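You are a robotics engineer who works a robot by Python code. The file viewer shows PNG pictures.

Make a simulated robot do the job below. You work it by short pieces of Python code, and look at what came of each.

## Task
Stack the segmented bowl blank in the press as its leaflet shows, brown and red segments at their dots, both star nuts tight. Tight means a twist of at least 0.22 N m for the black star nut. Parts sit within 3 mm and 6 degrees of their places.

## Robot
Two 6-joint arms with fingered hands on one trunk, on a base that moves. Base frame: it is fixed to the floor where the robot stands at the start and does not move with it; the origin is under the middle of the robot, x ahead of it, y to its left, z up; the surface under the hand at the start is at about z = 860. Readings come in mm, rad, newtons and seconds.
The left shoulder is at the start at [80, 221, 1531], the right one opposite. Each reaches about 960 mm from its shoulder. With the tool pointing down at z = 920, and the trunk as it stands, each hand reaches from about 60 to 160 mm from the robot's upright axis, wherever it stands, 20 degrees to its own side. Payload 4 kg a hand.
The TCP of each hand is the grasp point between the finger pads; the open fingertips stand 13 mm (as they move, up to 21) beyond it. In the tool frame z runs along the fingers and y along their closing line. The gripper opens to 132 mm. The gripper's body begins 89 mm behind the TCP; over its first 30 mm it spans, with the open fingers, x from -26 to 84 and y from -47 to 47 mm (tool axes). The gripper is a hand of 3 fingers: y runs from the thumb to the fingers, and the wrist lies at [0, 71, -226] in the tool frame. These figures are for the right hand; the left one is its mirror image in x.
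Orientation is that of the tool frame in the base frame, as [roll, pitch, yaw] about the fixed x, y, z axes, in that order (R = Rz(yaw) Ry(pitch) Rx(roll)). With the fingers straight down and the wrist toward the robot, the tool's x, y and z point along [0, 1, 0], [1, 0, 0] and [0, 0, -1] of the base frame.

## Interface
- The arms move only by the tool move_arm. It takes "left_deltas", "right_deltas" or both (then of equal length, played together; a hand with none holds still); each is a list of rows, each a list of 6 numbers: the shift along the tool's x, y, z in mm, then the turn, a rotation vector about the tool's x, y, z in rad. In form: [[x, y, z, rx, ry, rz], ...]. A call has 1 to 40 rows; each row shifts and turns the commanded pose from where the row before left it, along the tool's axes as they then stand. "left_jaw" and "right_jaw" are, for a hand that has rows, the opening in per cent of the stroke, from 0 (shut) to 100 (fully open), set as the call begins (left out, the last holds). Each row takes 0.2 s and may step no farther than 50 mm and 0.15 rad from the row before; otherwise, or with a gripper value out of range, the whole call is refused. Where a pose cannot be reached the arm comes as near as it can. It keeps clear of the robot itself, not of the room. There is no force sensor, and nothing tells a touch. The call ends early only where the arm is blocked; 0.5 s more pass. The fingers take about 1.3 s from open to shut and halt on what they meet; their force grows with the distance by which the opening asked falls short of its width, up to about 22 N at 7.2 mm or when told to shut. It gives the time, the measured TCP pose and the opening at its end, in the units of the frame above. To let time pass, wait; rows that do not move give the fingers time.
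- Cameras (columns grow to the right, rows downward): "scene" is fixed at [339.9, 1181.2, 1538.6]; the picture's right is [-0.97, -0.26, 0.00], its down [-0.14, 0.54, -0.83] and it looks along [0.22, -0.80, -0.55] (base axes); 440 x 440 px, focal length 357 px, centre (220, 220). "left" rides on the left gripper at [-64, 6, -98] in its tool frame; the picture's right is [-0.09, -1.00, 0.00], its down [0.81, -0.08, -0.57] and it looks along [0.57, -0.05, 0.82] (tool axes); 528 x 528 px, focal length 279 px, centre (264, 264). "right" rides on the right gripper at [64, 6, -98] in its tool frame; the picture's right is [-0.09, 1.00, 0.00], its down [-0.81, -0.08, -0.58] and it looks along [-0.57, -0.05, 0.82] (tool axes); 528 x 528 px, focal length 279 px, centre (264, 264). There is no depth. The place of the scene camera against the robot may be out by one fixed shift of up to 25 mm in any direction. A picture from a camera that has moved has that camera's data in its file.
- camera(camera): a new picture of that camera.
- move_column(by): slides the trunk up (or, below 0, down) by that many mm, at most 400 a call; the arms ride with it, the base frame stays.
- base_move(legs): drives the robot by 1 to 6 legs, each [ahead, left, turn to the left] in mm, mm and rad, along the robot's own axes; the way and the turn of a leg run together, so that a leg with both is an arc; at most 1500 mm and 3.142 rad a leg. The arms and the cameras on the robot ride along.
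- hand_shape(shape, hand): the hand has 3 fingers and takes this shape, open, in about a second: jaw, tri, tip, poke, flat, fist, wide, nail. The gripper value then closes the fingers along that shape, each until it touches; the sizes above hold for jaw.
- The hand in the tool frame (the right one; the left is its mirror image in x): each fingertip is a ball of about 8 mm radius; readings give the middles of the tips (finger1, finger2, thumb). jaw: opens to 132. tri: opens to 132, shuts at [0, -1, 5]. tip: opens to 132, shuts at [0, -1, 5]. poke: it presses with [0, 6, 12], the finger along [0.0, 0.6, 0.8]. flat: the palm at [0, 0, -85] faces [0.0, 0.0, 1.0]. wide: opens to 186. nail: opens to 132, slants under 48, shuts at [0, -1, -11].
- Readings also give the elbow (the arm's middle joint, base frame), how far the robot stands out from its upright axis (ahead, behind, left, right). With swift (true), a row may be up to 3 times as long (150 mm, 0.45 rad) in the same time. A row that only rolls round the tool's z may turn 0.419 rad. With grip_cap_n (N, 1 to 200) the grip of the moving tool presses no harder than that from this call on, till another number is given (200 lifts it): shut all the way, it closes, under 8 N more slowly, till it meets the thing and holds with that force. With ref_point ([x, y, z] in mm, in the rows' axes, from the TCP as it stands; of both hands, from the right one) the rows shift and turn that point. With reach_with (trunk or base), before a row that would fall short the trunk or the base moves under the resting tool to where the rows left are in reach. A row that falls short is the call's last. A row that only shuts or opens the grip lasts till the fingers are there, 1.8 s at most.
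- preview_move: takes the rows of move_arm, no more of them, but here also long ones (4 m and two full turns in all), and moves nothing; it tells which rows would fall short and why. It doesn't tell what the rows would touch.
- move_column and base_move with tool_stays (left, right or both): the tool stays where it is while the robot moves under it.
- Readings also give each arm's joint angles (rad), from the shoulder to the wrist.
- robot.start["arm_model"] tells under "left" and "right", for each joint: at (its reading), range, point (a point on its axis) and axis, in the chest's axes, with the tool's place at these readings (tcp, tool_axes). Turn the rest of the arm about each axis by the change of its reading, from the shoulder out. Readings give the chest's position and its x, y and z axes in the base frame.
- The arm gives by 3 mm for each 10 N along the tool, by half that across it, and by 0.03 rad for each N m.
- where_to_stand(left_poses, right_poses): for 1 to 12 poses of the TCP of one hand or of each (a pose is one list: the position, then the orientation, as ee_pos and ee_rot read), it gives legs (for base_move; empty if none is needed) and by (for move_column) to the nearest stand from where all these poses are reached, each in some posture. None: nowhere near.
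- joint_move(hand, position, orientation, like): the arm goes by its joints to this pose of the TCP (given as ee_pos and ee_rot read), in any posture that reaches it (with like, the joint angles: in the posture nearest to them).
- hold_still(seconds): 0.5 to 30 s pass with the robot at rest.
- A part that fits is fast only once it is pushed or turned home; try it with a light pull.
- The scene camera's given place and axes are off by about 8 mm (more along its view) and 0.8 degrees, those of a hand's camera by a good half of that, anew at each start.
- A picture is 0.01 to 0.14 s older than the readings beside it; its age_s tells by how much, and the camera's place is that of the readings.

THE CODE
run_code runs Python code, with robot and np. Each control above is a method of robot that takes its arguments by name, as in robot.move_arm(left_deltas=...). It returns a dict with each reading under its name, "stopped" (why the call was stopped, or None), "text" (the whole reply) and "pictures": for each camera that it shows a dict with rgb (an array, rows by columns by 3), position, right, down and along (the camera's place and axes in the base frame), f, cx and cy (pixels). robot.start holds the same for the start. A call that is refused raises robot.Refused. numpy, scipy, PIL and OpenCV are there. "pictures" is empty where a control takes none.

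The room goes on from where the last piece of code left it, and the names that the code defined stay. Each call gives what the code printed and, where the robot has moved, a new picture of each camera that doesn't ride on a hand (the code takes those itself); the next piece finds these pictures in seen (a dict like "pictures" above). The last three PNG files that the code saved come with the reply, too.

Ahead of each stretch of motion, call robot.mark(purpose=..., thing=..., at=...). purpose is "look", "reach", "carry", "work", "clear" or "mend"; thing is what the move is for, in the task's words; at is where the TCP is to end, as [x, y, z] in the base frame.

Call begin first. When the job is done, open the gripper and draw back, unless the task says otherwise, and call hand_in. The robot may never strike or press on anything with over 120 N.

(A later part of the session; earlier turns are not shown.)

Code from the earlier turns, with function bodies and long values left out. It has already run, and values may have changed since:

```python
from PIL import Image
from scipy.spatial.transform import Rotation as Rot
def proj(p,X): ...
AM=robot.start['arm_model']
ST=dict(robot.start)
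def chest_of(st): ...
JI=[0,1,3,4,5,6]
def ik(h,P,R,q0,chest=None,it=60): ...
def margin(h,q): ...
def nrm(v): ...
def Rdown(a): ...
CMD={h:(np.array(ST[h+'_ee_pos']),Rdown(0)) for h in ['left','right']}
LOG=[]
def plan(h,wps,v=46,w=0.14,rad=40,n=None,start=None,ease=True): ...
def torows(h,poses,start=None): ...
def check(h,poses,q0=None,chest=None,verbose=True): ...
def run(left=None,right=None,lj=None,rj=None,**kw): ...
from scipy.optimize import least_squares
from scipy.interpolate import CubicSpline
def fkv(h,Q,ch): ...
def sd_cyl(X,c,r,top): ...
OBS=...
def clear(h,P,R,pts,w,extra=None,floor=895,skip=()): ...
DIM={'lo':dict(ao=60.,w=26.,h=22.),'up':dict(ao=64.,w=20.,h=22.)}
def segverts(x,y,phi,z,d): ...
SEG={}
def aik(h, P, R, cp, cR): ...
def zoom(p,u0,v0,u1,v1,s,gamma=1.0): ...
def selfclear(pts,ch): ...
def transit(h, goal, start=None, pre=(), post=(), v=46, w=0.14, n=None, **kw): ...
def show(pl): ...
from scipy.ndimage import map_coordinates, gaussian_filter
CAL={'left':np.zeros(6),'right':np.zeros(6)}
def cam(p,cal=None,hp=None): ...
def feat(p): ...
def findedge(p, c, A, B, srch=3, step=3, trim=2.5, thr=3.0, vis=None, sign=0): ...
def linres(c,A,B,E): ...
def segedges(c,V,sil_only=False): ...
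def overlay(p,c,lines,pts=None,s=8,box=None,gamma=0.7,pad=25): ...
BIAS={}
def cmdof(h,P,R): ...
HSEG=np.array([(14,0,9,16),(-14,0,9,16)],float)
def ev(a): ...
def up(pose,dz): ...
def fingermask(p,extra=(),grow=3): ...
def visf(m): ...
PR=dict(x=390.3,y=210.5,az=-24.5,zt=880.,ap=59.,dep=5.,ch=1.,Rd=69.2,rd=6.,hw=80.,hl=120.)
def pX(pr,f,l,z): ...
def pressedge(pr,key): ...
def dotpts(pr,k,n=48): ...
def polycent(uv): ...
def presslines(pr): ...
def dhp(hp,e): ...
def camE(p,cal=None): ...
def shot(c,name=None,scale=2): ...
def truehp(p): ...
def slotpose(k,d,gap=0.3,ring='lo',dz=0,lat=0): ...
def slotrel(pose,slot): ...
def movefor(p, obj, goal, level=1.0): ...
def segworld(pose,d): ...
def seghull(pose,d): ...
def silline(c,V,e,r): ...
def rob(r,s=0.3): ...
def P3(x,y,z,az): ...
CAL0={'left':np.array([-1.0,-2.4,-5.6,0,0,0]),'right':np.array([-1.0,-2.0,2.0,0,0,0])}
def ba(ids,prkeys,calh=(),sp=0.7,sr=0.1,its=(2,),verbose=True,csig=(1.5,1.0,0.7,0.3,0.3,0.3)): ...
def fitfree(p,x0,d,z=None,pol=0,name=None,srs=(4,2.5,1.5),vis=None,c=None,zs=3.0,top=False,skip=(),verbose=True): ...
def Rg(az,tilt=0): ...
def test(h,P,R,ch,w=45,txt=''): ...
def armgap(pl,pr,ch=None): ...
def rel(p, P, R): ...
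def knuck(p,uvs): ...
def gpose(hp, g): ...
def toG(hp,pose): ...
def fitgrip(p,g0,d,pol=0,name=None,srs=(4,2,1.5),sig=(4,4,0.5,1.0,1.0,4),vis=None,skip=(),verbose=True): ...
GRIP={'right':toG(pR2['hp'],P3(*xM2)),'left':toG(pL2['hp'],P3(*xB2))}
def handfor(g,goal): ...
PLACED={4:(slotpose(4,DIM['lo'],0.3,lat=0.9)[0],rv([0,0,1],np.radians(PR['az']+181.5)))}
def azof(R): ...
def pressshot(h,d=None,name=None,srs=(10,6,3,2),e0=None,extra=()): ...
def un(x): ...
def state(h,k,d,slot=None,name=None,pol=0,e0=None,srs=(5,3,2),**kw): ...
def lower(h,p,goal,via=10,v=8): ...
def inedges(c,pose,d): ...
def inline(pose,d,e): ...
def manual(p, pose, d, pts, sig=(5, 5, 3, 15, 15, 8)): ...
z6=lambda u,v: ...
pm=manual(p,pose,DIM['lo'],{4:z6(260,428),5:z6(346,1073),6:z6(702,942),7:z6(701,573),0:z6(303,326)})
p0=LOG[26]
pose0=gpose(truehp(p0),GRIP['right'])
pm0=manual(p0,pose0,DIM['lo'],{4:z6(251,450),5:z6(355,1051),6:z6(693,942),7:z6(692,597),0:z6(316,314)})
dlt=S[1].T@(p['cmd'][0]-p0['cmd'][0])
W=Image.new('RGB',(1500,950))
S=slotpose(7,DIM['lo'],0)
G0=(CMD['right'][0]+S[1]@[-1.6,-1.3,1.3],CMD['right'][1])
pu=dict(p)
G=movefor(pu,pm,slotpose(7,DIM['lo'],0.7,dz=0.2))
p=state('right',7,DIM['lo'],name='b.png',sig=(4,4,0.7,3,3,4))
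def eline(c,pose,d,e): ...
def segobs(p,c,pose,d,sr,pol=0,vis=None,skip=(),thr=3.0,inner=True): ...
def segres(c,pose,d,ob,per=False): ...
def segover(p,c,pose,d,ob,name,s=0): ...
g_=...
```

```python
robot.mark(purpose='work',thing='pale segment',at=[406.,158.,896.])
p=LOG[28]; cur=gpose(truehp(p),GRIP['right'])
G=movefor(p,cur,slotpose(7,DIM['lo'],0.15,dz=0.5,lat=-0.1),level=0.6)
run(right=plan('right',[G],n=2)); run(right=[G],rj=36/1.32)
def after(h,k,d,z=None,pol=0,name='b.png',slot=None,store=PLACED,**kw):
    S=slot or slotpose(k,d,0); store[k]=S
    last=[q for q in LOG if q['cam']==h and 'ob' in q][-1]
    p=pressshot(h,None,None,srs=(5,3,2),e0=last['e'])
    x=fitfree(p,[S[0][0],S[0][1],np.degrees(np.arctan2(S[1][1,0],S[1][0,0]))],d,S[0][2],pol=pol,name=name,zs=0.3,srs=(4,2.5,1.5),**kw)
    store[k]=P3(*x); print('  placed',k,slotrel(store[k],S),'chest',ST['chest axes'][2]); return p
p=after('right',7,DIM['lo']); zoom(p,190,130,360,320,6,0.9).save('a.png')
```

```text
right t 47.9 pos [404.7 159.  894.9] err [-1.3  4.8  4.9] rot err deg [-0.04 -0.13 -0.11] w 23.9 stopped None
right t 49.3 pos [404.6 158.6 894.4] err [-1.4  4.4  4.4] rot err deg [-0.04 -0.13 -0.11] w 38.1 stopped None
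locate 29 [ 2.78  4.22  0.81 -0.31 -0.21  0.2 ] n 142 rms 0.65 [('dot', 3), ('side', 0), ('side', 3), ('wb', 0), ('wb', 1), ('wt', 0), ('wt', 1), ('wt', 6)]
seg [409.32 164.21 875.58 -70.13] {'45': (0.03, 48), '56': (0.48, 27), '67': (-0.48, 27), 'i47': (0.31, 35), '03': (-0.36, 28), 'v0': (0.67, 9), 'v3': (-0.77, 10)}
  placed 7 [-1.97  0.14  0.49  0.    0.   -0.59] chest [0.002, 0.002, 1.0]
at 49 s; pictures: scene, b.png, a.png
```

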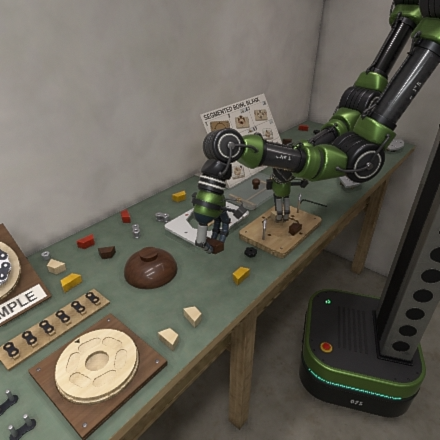

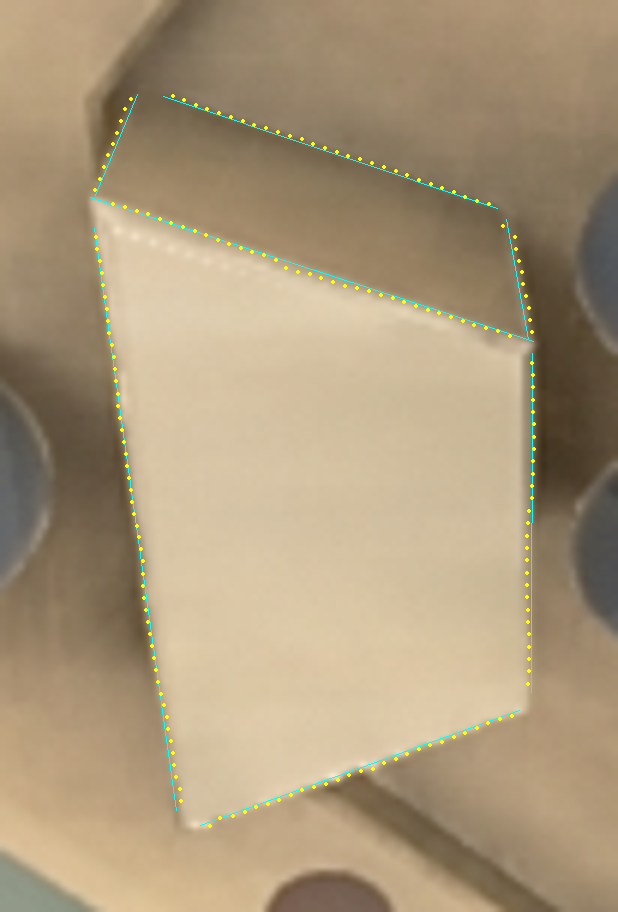

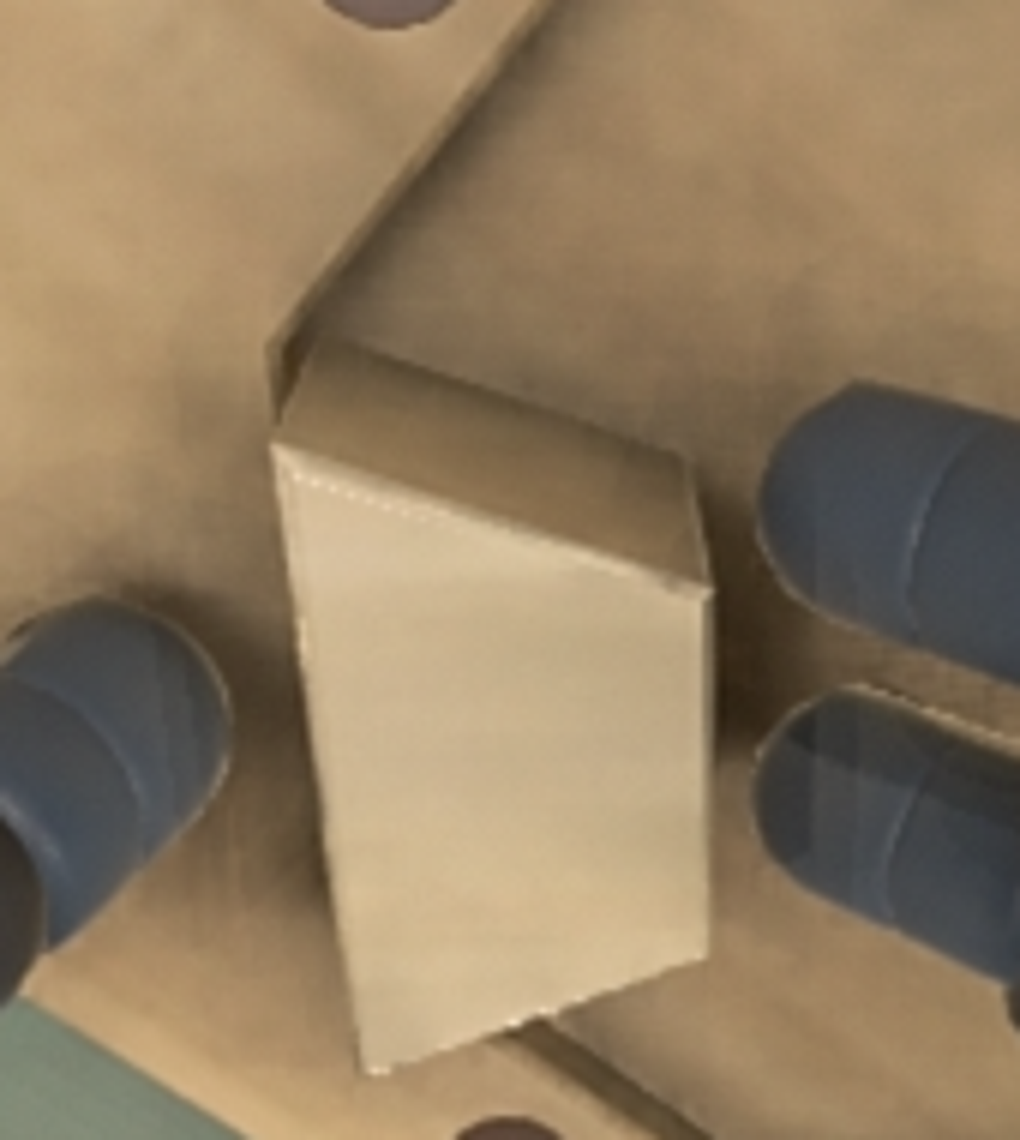

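```python
p=LOG[29]; c=camE(p)
for k,E in p['ob']:
    print(k,(np.round(polycent(proj(c,dotpts(PR,k[1]))[0])-E,2) if k[0]=='dot' else (np.median(linres(c,*pressedge(PR,k),E)).round(2),len(E))))
for i in (26,27,28,29):
    pp=LOG[i]; P,R=truehp(pp); T=np.array([P+R@np.array(t) for t in pp['st']['right_fingertips']])
    print(i,'hand',(S[1].T@(P-S[0])).round(2),'cmd',(S[1].T@(pp['cmd'][0]-S[0])).round(2),'tilt',np.degrees(Rot.from_matrix(Rdown(azof(R)).T@R).as_rotvec()).round(1),'tips',((T-S[0])@S[1]).round(1).tolist())
overlay(p,c,presslines(PR),s=3,box=(0,0,528,400),gamma=1).save('a.png')
```

```text
('dot', 3) [  0.83  -1.58 168.48]
('side', 0) (np.float64(-0.15), 12)
('side', 0) (np.float64(-0.11), 12)
('side', 0) (np.float64(-0.05), 13)
('side', 0) (np.float64(0.02), 11)
('side', 3) (np.float64(-0.03), 10)
('side', 3) (np.float64(0.15), 13)
('wb', 0) (np.float64(-0.28), 7)
('wt', 0) (np.float64(-0.41), 9)
('wb', 1) (np.float64(0.52), 8)
('wt', 1) (np.float64(0.42), 10)
('wt', 6) (np.float64(-0.07), 34)
26 hand [-4.49  7.42 41.11] cmd [ 1.77 -0.07 37.25] tilt [7.  0.5 0. ] tips [[-22.8, -4.3, 33.9], [-22.7, 19.1, 33.7], [15.6, 7.9, 39.6]]
27 hand [-2.48  0.28 21.05] cmd [ 5.   -7.07 16.14] tilt [ 6.4 -0.1 -0. ] tips [[-20.9, -11.4, 13.9], [-20.8, 12.0, 13.9], [17.1, -0.4, 19.1]]
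28 hand [-2.04  0.6  19.96] cmd [ 4.85 -6.72 15.51] tilt [1.8 5.  0. ] tips [[-20.8, -11.8, 15.4], [-21.0, 11.5, 13.3], [19.0, 1.2, 16.7]]
29 hand [-1.9   0.27 19.3 ] cmd [ 6.25 -6.5  14.86] tilt [3.  3.5 0. ] tips [[-27.7, -12.2, 13.1], [-26.8, 12.0, 11.9], [26.6, 0.3, 16.6]]
at 49 s; pictures: a.png
```

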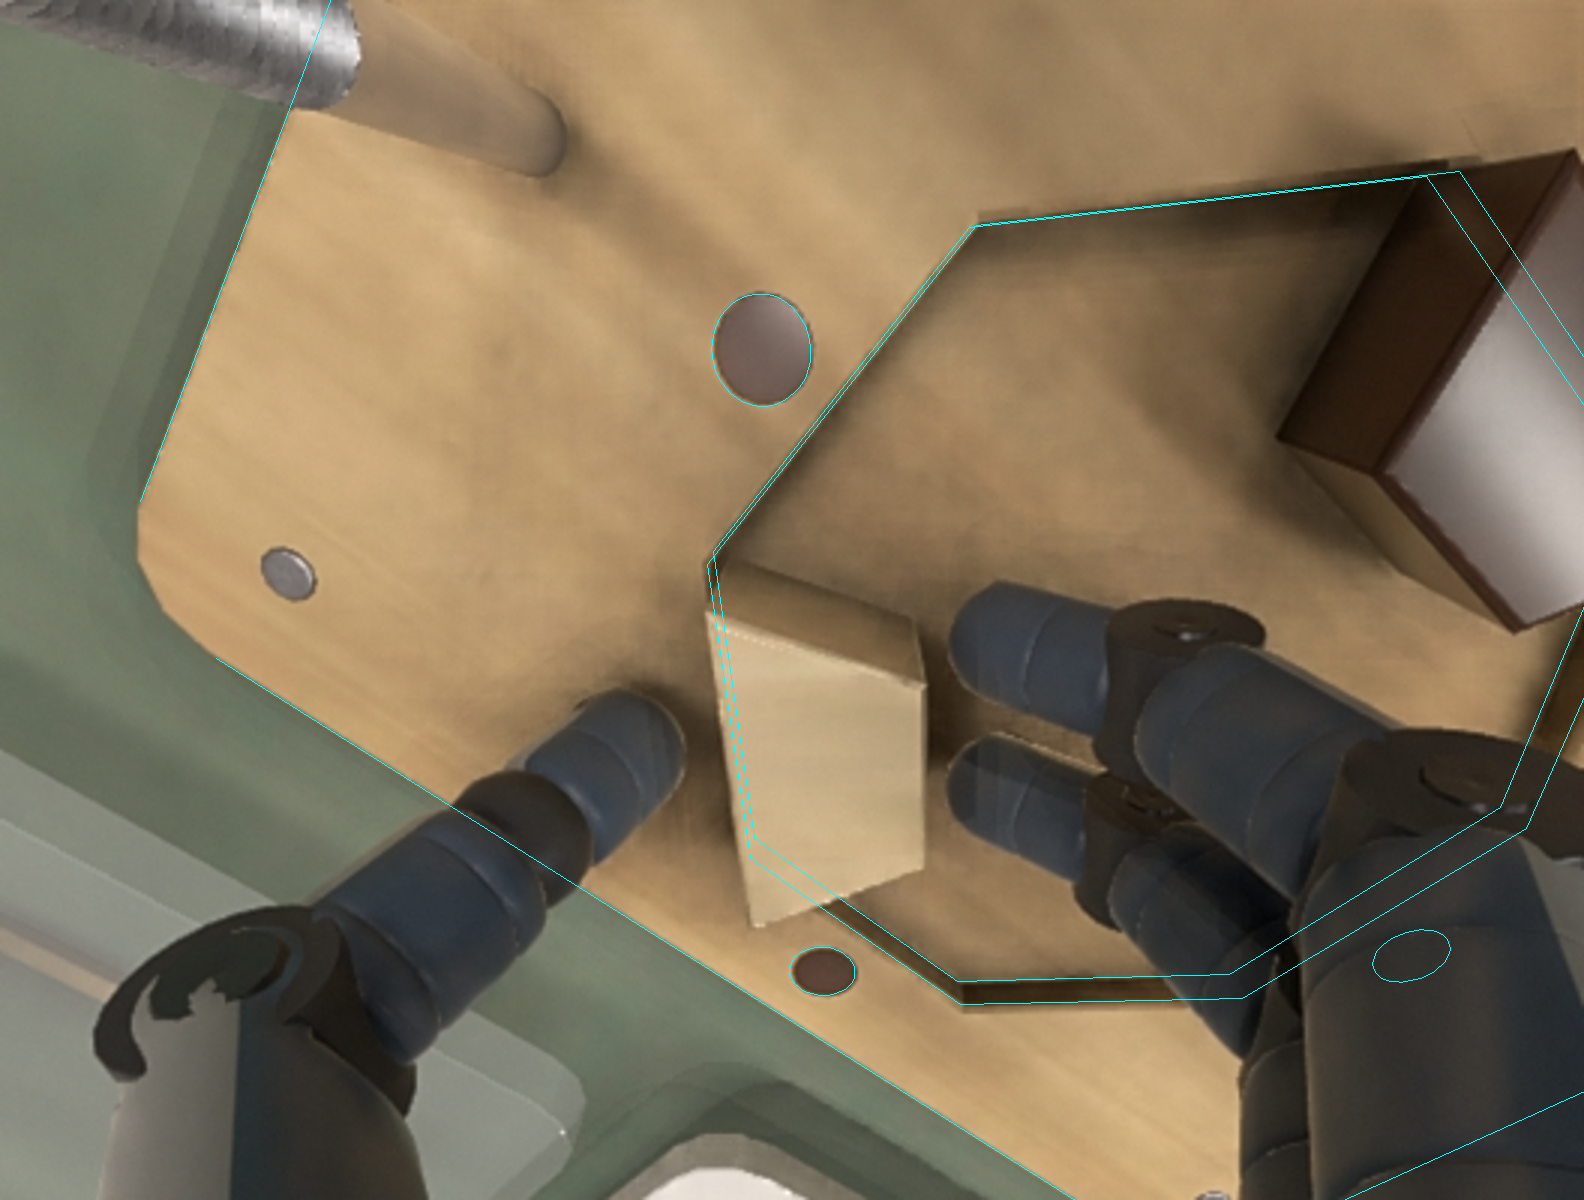

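```python
def edgeat(p,q,nn,srch,thr=3.0,sign=0):
    F=feat(p); t=np.array([nn[1],-nn[0]]); k=np.arange(-srch-1,srch+1.01,0.25)
    if min(q)<srch+3 or max(q)>p['rgb'].shape[0]-srch-3: return None
    G=q[None,None]+k[:,None,None]*nn+np.array([-0.7,0,0.7])[None,:,None]*t
    pr=np.array([map_coordinates(x,[G[...,1]-0.5,G[...,0]-0.5],order=1).mean(1) for x in F])
    g=(pr[:,4:]-pr[:,:-4]); m=np.sqrt((g**2).sum(0)); kk=k[2:-2]
    if sign: m=m*(g[0]*sign>0)
    i=np.argmax(m*np.exp(-0.5*(kk/srch)**2))
    while 0<i<len(m)-1 and max(m[i-1],m[i+1])>m[i]: i+=1 if m[i+1]>m[i-1] else -1
    if i<2 or i>len(m)-3 or m[i]<thr: return None
    lo=max(0,i-4);hi=min(len(m),i+5); ww=np.maximum(m[lo:hi]-0.6*m[i],0); return q+nn*(ww*kk[lo:hi]).sum()/ww.sum()
def curveobs(p,c,X,sr,vis=None,thr=6,sign=0,sel=None):
    # X: closed 3D polyline; returns rows (index,u,v,nx,ny) with the normal pointing out of the curve
    uv,zz=proj(c,X)
    if zz.min()<20: return np.zeros((0,5))
    t=np.roll(uv,-1,0)-np.roll(uv,1,0); nn=np.c_[t[:,1],-t[:,0]]; nn/=np.linalg.norm(nn,axis=1)[:,None]
    if ((uv-uv.mean(0))*nn).sum()<0: nn=-nn
    out=[]
    for i in range(len(X)):
        if sel is not None and not sel[i]: continue
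        if vis is not None and not vis(X[i],uv[i]): continue
        q=edgeat(p,uv[i],nn[i],sr,thr,sign)
        if q is not None: out.append([i,*q,*nn[i]])
    return np.array(out).reshape(-1,5)
def curveres(c,X,E): return ((E[:,1:3]-proj(c,X[E[:,0].astype(int)])[0])*E[:,3:5]).sum(1)
def circ(c,r,n=24,R=None):
    t=np.linspace(0,2*np.pi,n,endpoint=False); L=np.c_[r*np.cos(t),r*np.sin(t),0*t]; return np.asarray(c,float)+(L if R is None else L@R.T)
def presscurve(pr,key):
    if key[0]=='dotc': return dotpts(pr,key[1],24)
    sx,sy=[(1,1),(-1,1),(-1,-1),(1,-1)][key[1]]; return circ(pX(pr,sx*pr['sx'],sy*pr['sy'],pr['sz']),pr['sr'],16)
PR.update(sx=64.1,sy=103.6,sz=0.4,sr=4.0)
def pressobs(p,pr,mask,sr=2,c=None,walls=True):
    c=c or cam(p); ob=[]; vf=visf(mask)
    for k in range(4):
        E=curveobs(p,c,presscurve(pr,('dotc',k)),min(sr,6),vf)
        if len(E)>=6: ob.append((('dotc',k),E))
        if walls:
            E=curveobs(p,c,presscurve(pr,('screw',k)),1.5,vf,sign=1)
            if len(E)>=10: ob.append((('screw',k),E))
        A,B=pressedge(pr,('side',k)); nn=ev(pr['az']+90*k)
        if (c['position']-A)@nn>-5: continue
        for f0 in np.arange(0,1,0.25):
            E=findedge(p,c,A+(B-A)*f0,A+(B-A)*(f0+0.25),sr,6,vis=vf,thr=8)
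            if len(E): ob.append((('side',k),E))
    if walls:
      for k in range(8):
        A,B=pressedge(pr,('wt',k)); nn=-ev(pr['az']+45*k); dd=c['position']-(A+B)/2
        if dd@nn/dd[2]>0.35:
            for t in ('wb','wt'):
                A,B=pressedge(pr,(t,k)); E=findedge(p,c,A,B,1.5,4,trim=5,vis=vf,thr=8)
                if len(E): ob.append(((t,k),E))
        elif dd@nn/dd[2]<0.02:
            (a_,b_),zz=proj(c,np.array([A,B]))
            if zz.min()<25: continue
            t=b_-a_; so=np.sign(np.array([-t[1],t[0]])@(a_-proj(c,(A+B)/2+nn*5)[0]))
            E=findedge(p,c,A,B,1.5,6,trim=5,vis=vf,thr=8,sign=so)
            if len(E)>2: ob.append((('wt',k),E))
    return ob
def clipnear(c,a,b):
    zz=proj(c,np.array([a,b]))[1]
    if zz[0]<25: a=a+(b-a)*(25-zz[0])/(zz[1]-zz[0])
    if zz[1]<25: b=b+(a-b)*(25-zz[1])/(zz[0]-zz[1])
    return a,b
def pressres(c,pr,ob):
    r=[]
    for key,E in ob:
        if key[0] in('dotc','screw'): r.append(curveres(c,presscurve(pr,key),E)*(0.8 if key[0]=='dotc' else 0.4))
        else: r.append(linres(c,*clipnear(c,*pressedge(pr,key)),E)*(0.4 if key[0]=='wt' else 0.7))
    return np.concatenate(r) if r else np.zeros(0)
def locate(p,srs=(5,3,2),e0=None,verbose=True):
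    e=np.array(p['e'] if e0 is None else e0,float)
    for sr in srs:
        ob=pressobs(p,PR,p['mask'],sr,cam(p,None,dhp(p['hp'],e)),walls=sr<=2)
        e=least_squares(lambda e:np.r_[rob(pressres(cam(p,None,dhp(p['hp'],e)),PR,ob),0.35),e/np.array([5,5,3,0.15,0.15,0.3])],e).x
    p['e']=e; p['ob']=ob; r=pressres(camE(p),PR,ob)
    if verbose: print('locate',p['id'],e.round(2),'n',len(r),'rms',np.sqrt((r**2).mean()).round(2),' '.join(sorted(set(k[0]+str(k[1]) for k,E in ob))))
ids=[9,10,11,13,15,17,26,27,28,29]
for i in ids: locate(LOG[i],srs=(2,),verbose=False)
ba(ids,['x','y','az','zt','dep','ch','Rd','rd','hw','hl','sx','sy','sr'],calh=('left','right'),sp=2.0)
S=slotpose(7,DIM['lo'],0); p=LOG[29]
x=fitfree(p,[409.3,164.2,-70],DIM['lo'],S[0][2],zs=0.3); print(slotrel(P3(*x),S))
```

```text
{'x': 392.2, 'y': 204.33, 'az': -24.7, 'zt': 882.33, 'ap': 60.0, 'dep': 7.17, 'ch': 1.24, 'Rd': 70.3, 'rd': 5.85, 'hw': 83.81, 'hl': 123.45, 'sx': 64.05, 'sy': 103.72, 'sz': 0.4, 'sr': 3.81}
{'left': array([ 0.816, -2.485, -5.583,  0.18 ,  0.131,  0.14 ]), 'right': array([-3.401, -3.587,  2.038,  0.311, -0.005, -0.009])}
9 left [-0.45 -2.27 -0.73  0.05 -0.04 -0.02] n 224 rms 0.14
10 left [-0.29  0.2  -0.89  0.04 -0.03  0.02] n 320 rms 0.11
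11 left [-0.81 -1.24  1.21 -0.03 -0.01  0.05] n 341 rms 0.12
13 left [-0.39  0.05 -0.47 -0.01  0.02  0.05] n 341 rms 0.1
15 left [ 0.06 -0.89  0.49 -0.06 -0.01 -0.06] n 348 rms 0.11
17 left [ 0.41 -0.37 -0.48  0.01  0.04 -0.06] n 283 rms 0.14
26 right [-0.34  0.84  0.18  0.07  0.    0.02] n 146 rms 0.08
27 right [ 0.2   0.97 -0.11 -0.02 -0.05  0.05] n 216 rms 0.11
28 right [ 0.25  0.7   0.68 -0.04  0.   -0.03] n 207 rms 0.14
29 right [-0.31  0.08  0.22 -0.06  0.04 -0.04] n 198 rms 0.11
seg [408.28 161.83 875.49 -70.34] {'45': (-0.02, 48), '56': (0.29, 27), '67': (-0.58, 27), 'i47': (0.4, 35), '03': (-0.35, 28), 'v0': (0.6, 9), 'v3': (-0.67, 10)}
[-1.61  0.33  0.33  0.    0.   -0.64]
at 49 s; pictures: none, as the robot has not moved
```

```python
def ba(ids,prkeys,calh=(),sp=2.5,sr=0.1,its=(2,),verbose=True,csig=(0.1,0.1,0.1,0.3,0.3,0.3)):
    for it in its:
        if it:
            for i in ids: p=LOG[i]; p['ob']=pressobs(p,PR,p['mask'],it,camE(p))
        x0=np.r_[[PR[k] for k in prkeys],np.concatenate([CAL[h] for h in calh]) if calh else [],np.concatenate([LOG[i]['e'] for i in ids])]
        def unpack(x):
            pr=dict(PR); pr.update(zip(prkeys,x)); j=len(prkeys); cal=dict(CAL)
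            for h in calh: cal[h]=x[j:j+6]; j+=6
            return pr,cal,x[j:].reshape(-1,6)
        def res(x):
            pr,cal,E=unpack(x); r=[]
            for i,e in zip(ids,E):
                p=LOG[i]; r.append(rob(pressres(cam(p,cal[p['cam']],dhp(p['hp'],e)),pr,p['ob']),0.35)); r.append(e/np.array([sp,sp,1.0]+[sr]*3))
            for h in calh: r.append((cal[h]-CAL0[h])/np.array(csig))
            return np.concatenate(r)
        s=least_squares(res,x0); pr,cal,E=unpack(s.x); PR.update(pr); CAL.update(cal)
        for i,e in zip(ids,E): LOG[i]['e']=e
    if verbose:
        print({k:round(float(v),2) for k,v in PR.items()}); print(CAL)
        for i in ids: print(i,LOG[i]['cam'],LOG[i]['e'].round(2))
ba(ids,['x','y','az','zt'],calh=('left','right'),its=(0,))
def phi_of(pose): return np.degrees(np.arctan2(pose[1][1,0],pose[1][0,0]))
def refit(p,k,d,pol=0,store=PLACED,S=None,**kw):
    S=S or slotpose(k,d,0); q=store[k]; x=fitfree(p,[q[0][0],q[0][1],phi_of(q)],d,S[0][2],pol=pol,zs=0.3,**kw); store[k]=P3(*x); print('  placed',k,slotrel(store[k],S))
PLACED[4]=slotpose(4,DIM['lo'],0.6,lat=1.1); refit(LOG[26],4,DIM['lo'],pol=1)
PLACED[7]=slotpose(7,DIM['lo'],1.6); refit(LOG[29],7,DIM['lo'])
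S=slotpose(7,DIM['lo'],0); G=(CMD['right'][0]+S[1]@[6.0,0,0.8],CMD['right'][1])
run(right=plan('right',[G],n=2))
p=after('right',7,DIM['lo'],vis=visf(fingermask(LOG[29],grow=0))); zoom(p,190,130,360,320,6,0.9).save('a.png'); print(S[1].T@(truehp(p)[0]-truehp(LOG[29])[0]))
```

```text
{'x': 391.98, 'y': 204.6, 'az': -24.76, 'zt': 882.23, 'ap': 60.0, 'dep': 7.17, 'ch': 1.24, 'Rd': 70.3, 'rd': 5.85, 'hw': 83.81, 'hl': 123.45, 'sx': 64.05, 'sy': 103.72, 'sz': 0.4, 'sr': 3.81}
{'left': array([-0.977, -2.399, -5.585,  0.177,  0.133,  0.196]), 'right': array([-0.816, -4.985,  2.484,  0.306, -0.014,  0.043])}
9 left [-1.26 -3.64 -0.8   0.05 -0.03 -0.02]
10 left [-1.09 -1.17 -1.    0.04 -0.03  0.02]
11 left [-1.63 -2.61  1.1  -0.03 -0.01  0.05]
13 left [-1.2  -1.32 -0.57 -0.01  0.02  0.05]
15 left [-0.75 -2.25  0.39 -0.06 -0.01 -0.06]
17 left [-0.38 -1.74 -0.57  0.01  0.04 -0.06]
26 right [1.29 3.38 0.32 0.06 0.01 0.02]
27 right [ 1.83  3.52  0.07 -0.03 -0.04  0.04]
28 right [ 1.88  3.25  0.76 -0.05  0.01 -0.03]
29 right [ 1.35  2.61  0.32 -0.07  0.05 -0.04]
seg [349.31 223.03 874.96 156.73] {'45': (-0.16, 24), 'i56': (0.11, 55), 'i67': (-0.54, 31), '47': (-0.09, 21), '12': (-0.05, 42), 'v1': (-0.52, 15), '23': (0.05, 27), 'v3': (0.34, 13)}
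  placed 4 [-0.59  1.13 -0.1   0.    0.    1.49]
seg [408.01 162.08 875.39 -70.39] {'45': (-0.03, 48), '56': (0.29, 27), '67': (-0.59, 27), 'i47': (0.39, 35), '03': (-0.36, 28), 'v0': (0.62, 9), 'v3': (-0.68, 10)}
  placed 7 [-1.61  0.33  0.33  0.    0.   -0.63]
right t 50.1 pos [407.3 155.1 895. ] err [-0.7  6.5  4.2] rot err deg [-0.06 -0.07 -0.11] w 35.7 stopped None
locate 30 [ 2.38  2.45  0.07 -0.04 -0.07 -0.12] n 190 rms 0.16 dotc0 dotc3 screw3 side0 side3 wb0 wb1 wb3 wt0 wt1 wt6
seg [408.31 161.3  875.44 -70.08] {'45': (0.02, 48), '56': (0.26, 28), '67': (-0.06, 9), 'i47': (0.44, 34), '03': (-0.36, 28), 'v0': (0.39, 6), 'v3': (-0.78, 4)}
  placed 7 [-0.77  0.34  0.38  0.    0.   -0.32] chest [0.0019, 0.0019, 1.0]
[4.562 0.434 0.453]
at 50 s; pictures: scene, b.png, a.png
```

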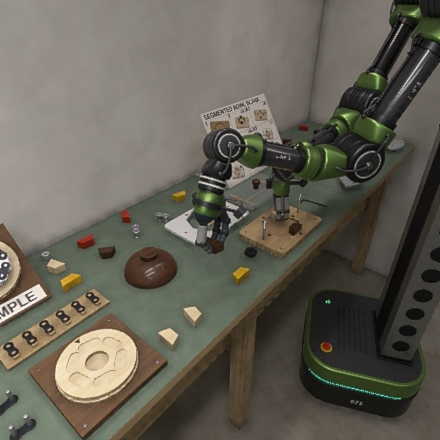

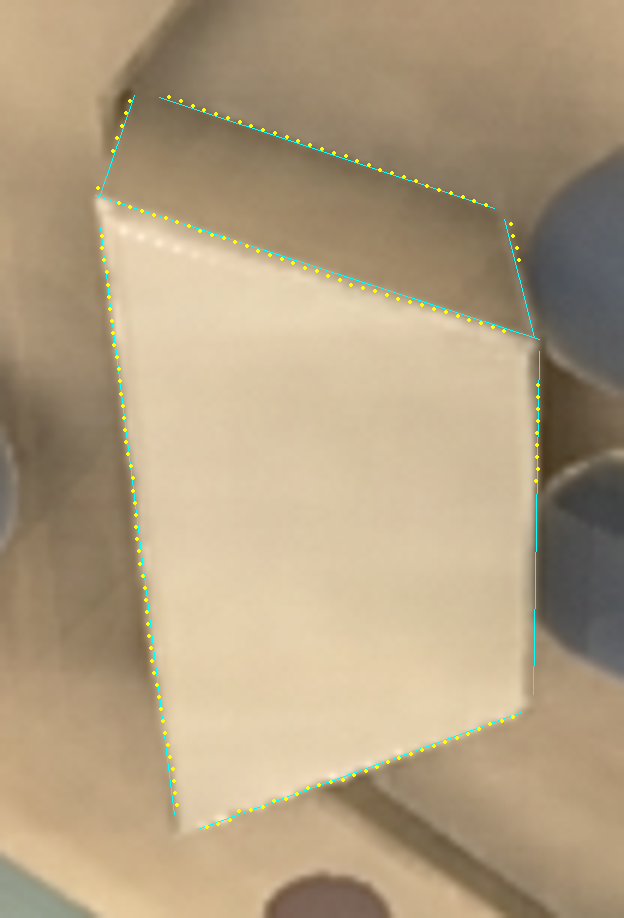

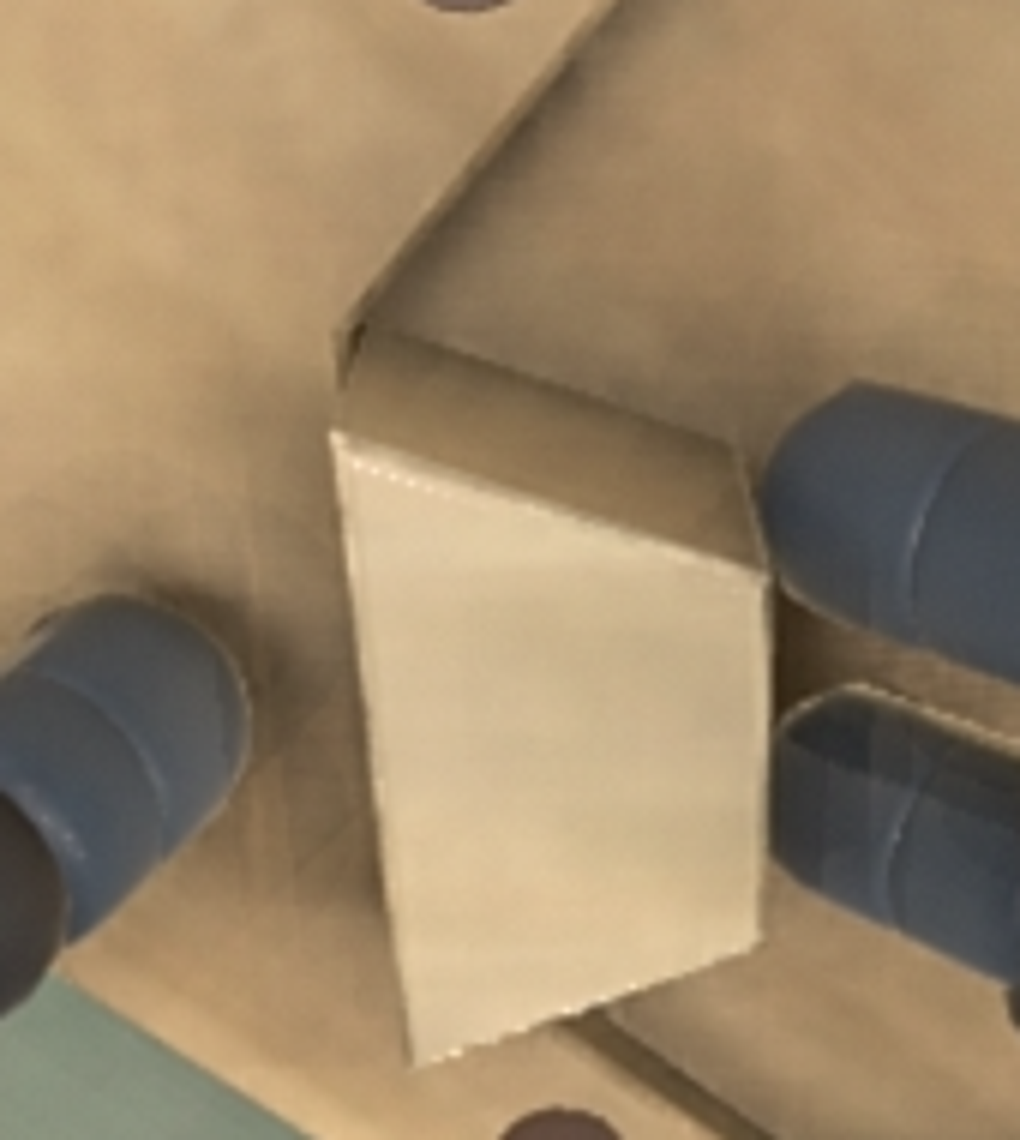

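```python
S=slotpose(7,DIM['lo'],0); c0=CMD['right']
def off(pose,S,v): return (pose[0]+S[1]@np.array(v,float),pose[1])
w1=off(c0,S,[-0.5,0,1.8]); w2=off(c0,S,[-4.5,0,5]); w3=off(c0,S,[-5.5,0,40])
s=SEG['B1']; SEG['B1']=np.array([s[0]-3,s[1],s[2]]); s=SEG['B1']
BIAS['right']=(np.array([0.,-3,-2.5]),np.eye(3)); BIAS['left']=(np.array([2.,-1,-2.5]),np.eye(3))
HR=(np.array([s[0],s[1],940.]),Rg(s[2],0))
pr=[w1,w2]+transit('right',cmdof('right',*HR),start=w2,pre=[w3],width=40,floor=900,gap=18,up0=20,up1=15,N=16,bump=30)
# the left hand's readings are off by e at the press
GRIP['left']=fitgrip(LOG[25],GRIP['left'],DIM['lo'],sig=(4,4,0.5,0.3,0.7,4))
HL=handfor(GRIP['left'],(slotpose(6,DIM['lo'],2.5,dz=34,lat=-1.5)))
HL=(HL[0]-[-1,-2,0],HL[1])
pl=transit('left',cmdof('left',*up(HL,45)),width=24,extra=HSEG,floor=900,gap=10,up1=25,post=[cmdof('left',*HL)])
D=clear('left',np.array([HL[0]]),HL[1][None],None,24,HSEG); print({k:round(v.min(),1) for k,v in D.items() if v.min()<20})
pl=[CMD['left']]*(len(pr)-len(pl))+pl
print(len(pr),armgap(pl,pr)); show(pr[::3]); show(pl[-12::2])
print(robot.preview_move(left_deltas=torows('left',pl),right_deltas=torows('right',pr))['text'][:300])
```

```text
right clear {'leaf': 17, 'leafback': 14, 'wall': 21, 'glue': 18, 'ring': 16, 'floor': 16} margin -0.06 self 48.0 tilt 25.0 zmax 950.0 len 737.0 726.0
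grip change [ 0.22 -0.09  0.45 -0.07  0.1  -0.2 ] {'45': (-0.01, 44), '56': (0.15, 25), '67': (-0.08, 25), 'i47': (0.18, 33), '03': (-0.11, 27), 'v0': (0.51, 9), 'v3': (-0.02, 10)}
left clear {'rod1': 11, 'rod2': 27} margin 0.24 self 59.0 tilt 7.0 zmax 1008.0 len 392.0 388.0
{'rod2': np.float64(13.9), 'ring': np.float64(4.3), 'floor': np.float64(9.3)}
29 [ 57.  52.  42.  49.  73. 107. 145. 185. 221. 257. 292. 322. 322. 322. 322. 322. 322. 322. 322. 322. 322. 322. 322. 322. 322. 322. 322. 322. 322.]
[408. 149. 893.] az 110 tilt 5
[407. 149. 934.] az 105 tilt 2
[417.  73. 936.] az 85 tilt 10
[422. -31. 938.] az 62 tilt 17
[ 418. -135.  945.] az 39 tilt 22
[ 410. -235.  950.] az 14 tilt 24
[ 406. -335.  949.] az -11 tilt 25
[ 412. -436.  945.] az -36 tilt 25
[ 444. -524.  938.] az -58 tilt 18
[ 460. -569.  937.] az -76 tilt 3
[ 531.  520. 1008.] az -105 tilt 7
[ 508.  459. 1002.] az -106 tilt 6
[476. 378. 996.] az -108 tilt 6
[441. 298. 991.] az -110 tilt 6
[403. 219. 986.] az -112 tilt 7
[376. 165. 949.] az -114 tilt 7
right hand would fall short: row 5, 6, 7, 8, 9, 10, 11, 12, 13, 14, 15, 16, 23, 24, 25, 26, 27, 28, 29 (row 5: joint 5 at its end (1 is at the shoulder); short by 16.0 mm and 0.105 rad; the last pose is in reach with the trunk moved by 50.0 mm; with reach_with the robot looks for a place from which
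at 50 s; pictures: scene
```

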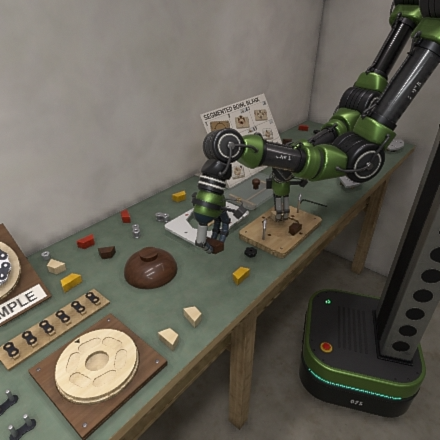

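```python
import inspect
def optpath(h,a,b,qa=None,qb=None,chest=None,w=60,extra=None,floor=895,N=14,up0=0,up1=0,skip=(),gap=12,tilt=0.0,verbose=True,bump=0):
    ch=chest or chest_of(ST)
    qa,_=ik(h,a[0],a[1],qa,ch); qb,_=ik(h,b[0],b[1],qb,ch)
    rg=np.array(AM[h]['range'])[JI]; tt=np.linspace(0,1,N+1)[:,None]
    QJ=qa+tt*(qb-qa)
    _,RJ,_=fkv(h,qa+np.linspace(0,1,60)[:,None]*(qb-qa),ch); azs=np.degrees(np.unwrap(np.radians(azof(RJ))))
    ta=Rot.from_matrix(Rdown(azs[0]).T@a[1]).as_rotvec(); tb=Rot.from_matrix(Rdown(azs[-1]).T@b[1]).as_rotvec()
    PCa=a[0]+tt*(b[0]-a[0])+np.sin(np.pi*tt)*np.array([0,0,bump]); RCa=np.array([Rdown(azs[0]+t*(azs[-1]-azs[0]))@Rot.from_rotvec(ta+t*(tb-ta)).as_matrix() for t in tt[:,0]])
    QC=aik(h,PCa,RCa,*ch)[0]; QC[:,JI]=np.clip(QC[:,JI],rg[:,0]+0.05,rg[:,1]-0.05); QC[0]=qa; QC[-1]=qb
    m0=np.clip(np.minimum(margin(h,qa),margin(h,qb)),0.05,0.08)
    L=np.linalg.norm(b[0]-a[0])/N
    _,_,pe=fkv(h,np.array([qa,qb]),ch); s0=min(8,selfclear(pe,ch).min())
    def res(x):
        Q=QJ.copy(); Q[1:-1,JI]=x.reshape(-1,6)
        Qd=np.empty((2*N+1,7)); Qd[::2]=Q; Qd[1::2]=(Q[1:]+Q[:-1])/2
        Pd,Rd,pts=fkv(h,Qd,ch); P=Pd[::2]; R=Rd[::2]
        dP=np.diff(P,axis=0)/46; dR=np.diff(R,axis=0).reshape(N,9)/0.14/1.414
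        dq=np.diff(Q,axis=0)[:,JI]/0.45
        ext=[]
        if up0: ext.append(2*(dP[0]-np.array([0,0,min(up0,L*0.8)/46]))*np.array([1,1,0.5]))
        if up1: ext.append(2*(dP[-1]+np.array([0,0,min(up1,L*0.8)/46]))*np.array([1,1,0.5]))
        lim=np.maximum(0,m0-np.minimum(Q[1:-1][:,JI]-rg[:,0],rg[:,1]-Q[1:-1][:,JI]))*100
        D=clear(h,Pd[1:-1],Rd[1:-1],pts[1:-1],w,extra,floor,skip)
        ob=np.maximum(0,gap-np.min(np.stack(list(D.values())),0))*0.3
        se=np.maximum(0,s0-selfclear(pts[1:-1],ch))*0.3
        return np.concatenate([dP.ravel(),dR.ravel()*0.8,dq.ravel(),np.diff(dP,axis=0).ravel()*1.2,np.diff(dR,axis=0).ravel()*0.8,lim.ravel(),ob.ravel(),se,(R[:,:2,2]*(0.5+tilt)).ravel()]+ext)
    sols=[least_squares(res,Qi[1:-1][:,JI].ravel(),max_nfev=70,xtol=1e-5,ftol=2e-5) for Qi in (QC,QJ)]
    s=min(sols,key=lambda s:s.cost)
    Q=QJ.copy(); Q[1:-1,JI]=s.x.reshape(-1,6)
    Qd=CubicSpline(np.arange(N+1),Q)(np.linspace(0,N,8*N+1))
    P,R,pts=fkv(h,Qd,ch); P[0],R[0]=a; P[-1],R[-1]=b
    if verbose:
        D=clear(h,P,R,pts,w,extra,floor,skip)
        print(h,'clear',{k:round(v.min()) for k,v in D.items() if v.min()<30},'margin',np.min([margin(h,q) for q in Qd]).round(2),'self',selfclear(pts,ch).min().round(),'tilt',np.degrees(np.arccos(-R[:,2,2].max())).round(),'zmax',P[:,2].max().round(),'len',np.linalg.norm(np.diff(P,axis=0),axis=1).sum().round(),np.linalg.norm(b[0]-a[0]).round())
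    return list(P),list(R)
def both(pl,pr):
    N=max(len(pl),len(pr)); pl=list(pl)+[pl[-1]]*(N-len(pl)); pr=list(pr)+[pr[-1]]*(N-len(pr))
    t=robot.preview_move(left_deltas=torows('left',pl[:40]),right_deltas=torows('right',pr[:40]))['text'].split('\n')[0]; print('rows',N,'arm gap',armgap(pl,pr).min(),t[:300]); return 'every row' in t
HR=(np.array([s[0],s[1],935.]),Rg(s[2],-5)); test('right',*HR,chest_of(ST)); test('right',HR[0]-[0,0,53],HR[1],chest_of(ST)); test('right',*w3,chest_of(ST))
test('right',slotpose(0,DIM['lo'],dz=55)[0],Rg(PR['az'],-5),chest_of(ST)); test('right',slotpose(0,DIM['lo'],dz=21)[0],Rg(PR['az'],-5),chest_of(ST))
w3=(w3[0],Rg(111,0))
pr=[w1,w2]+transit('right',cmdof('right',*HR),start=w2,pre=[w3],width=40,floor=900,gap=22,up0=20,up1=15,N=16,bump=30)
pl=[q for q in pl if q is not CMD['left']]; pl=[CMD['left']]*(len(pr)-len(pl))+pl
if both(pl,pr):
    robot.mark(purpose='reach',thing='brown segment (right hand); the left carries its brown segment to the press',at=[float(s[0]),float(s[1]),882.])
    run(left=pl,right=pr,rj=42/1.32)
    pR=shot('right','r.png'); pL=pressshot('left',DIM['lo'],'l.png',e0=[-1,-2,0,0,0,0])
```

```text
right margin -0.03 q [ 0.79  0.52 -0.    1.01  0.36 -2.04  0.65] self 294.0 {}
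 right margin 0.15 q [ 0.79  0.57 -0.    0.76  0.33 -1.86  0.58] self 310.0 {}
 right margin 0.04 q [-0.96  0.5   0.    1.02 -0.61 -1.96 -1.09] self 165.0 {'ring': 16}
 right margin 0.26 q [-0.76  0.51  0.    1.02  0.58 -1.75  1.23] self 200.0 {'ring': 15}
 right margin 0.36 q [-0.76  0.54  0.    0.88  0.57 -1.65  1.17] self 206.0 {'press': -1, 'ring': -19}
right clear {'leaf': 21, 'leafback': 19, 'glue': 22, 'ring': 18, 'floor': 18} margin -0.02 self 39.0 tilt 34.0 zmax 977.0 len 764.0 726.0
rows 30 arm gap 44.0 right hand would fall short: row 29, 30 (row 29: joint 5 at its end (1 is at the shoulder); short by 4.0 mm and 0.07 rad; the last pose is in reach with the trunk moved by 50.0 mm; with reach_with the robot looks for a place from which the rows are in reach)
at 50 s; pictures: scene
```

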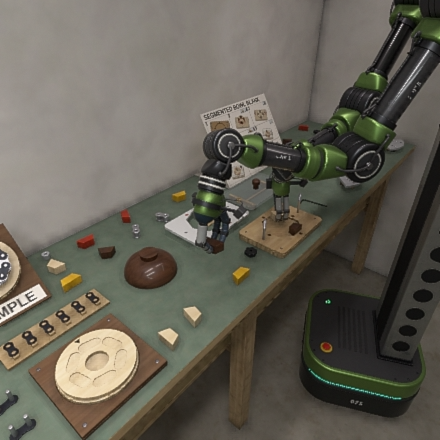

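```python
HR=(np.array([s[0],s[1],908.]),Rg(s[2],0)); test('right',*HR,chest_of(ST)); test('right',HR[0]-[0,0,26],HR[1],chest_of(ST))
OBS['link']=lambda X:sd_cyl(X,(455,-490),30,880)
pr=[w1,w2]+transit('right',cmdof('right',*HR),start=w2,pre=[w3],width=40,floor=886,gap=20,up0=20,up1=15,N=16,bump=30)
pl=[q for q in pl if q is not CMD['left']]; pl=[CMD['left']]*(len(pr)-len(pl))+pl
show(pr[-8:])
if both(pl,pr):
    robot.mark(purpose='reach',thing='brown segment (right hand); the left carries its brown segment to the press',at=[float(s[0]),float(s[1]),882.])
    run(left=pl,right=pr,rj=42/1.32)
    pR=shot('right','r.png'); pL=pressshot('left',DIM['lo'],'l.png',e0=[-1,-2,0,0,0,0])
```

```text
right margin 0.05 q [ 0.81  0.62 -0.    0.74  0.38 -1.96  0.59] self 324.0 {'wall': 23}
 right margin 0.11 q [ 0.81  0.68 -0.    0.55  0.36 -1.84  0.54] self 340.0 {'wall': 23}
right clear {'leaf': 19, 'leafback': 17, 'wall': 21, 'glue': 20, 'ring': 18, 'link': 23, 'floor': 6} margin 0.06 self 25.0 tilt 32.0 zmax 957.0 len 793.0 726.0
[ 432. -483.  949.] az -44 tilt 31
[ 445. -512.  946.] az -52 tilt 29
[ 458. -538.  944.] az -60 tilt 26
[ 470. -559.  942.] az -66 tilt 23
[ 478. -573.  939.] az -72 tilt 18
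[ 480. -580.  932.] az -76 tilt 11
[ 469. -577.  916.] az -78 tilt 4
[ 459. -570.  906.] az -78 tilt 0
rows 30 arm gap 44.0 every row is in reach
left t 57.5 pos [376.9 167.6 932.1] err [0.8 2.4 5.3] rot err deg [ 0.17 -0.15 -0.14] w 24.4 stopped None
right t 57.5 pos [ 458.3 -565.1  908.3] err [-1.   5.2  2.8] rot err deg [ 0.04 -0.05 -0.07] w 42.9 stopped None
locate 32 [ 3.26 -1.3   0.55 -0.14  0.01  0.02] n 289 rms 0.17 dotc0 dotc1 dotc2 dotc3 screw0 screw2 side0 side1 side2 side3 wb0 wb1 wb2 wt0 wt1 wt2 wt4 wt5
at 58 s; pictures: scene, r.png, l.png
```

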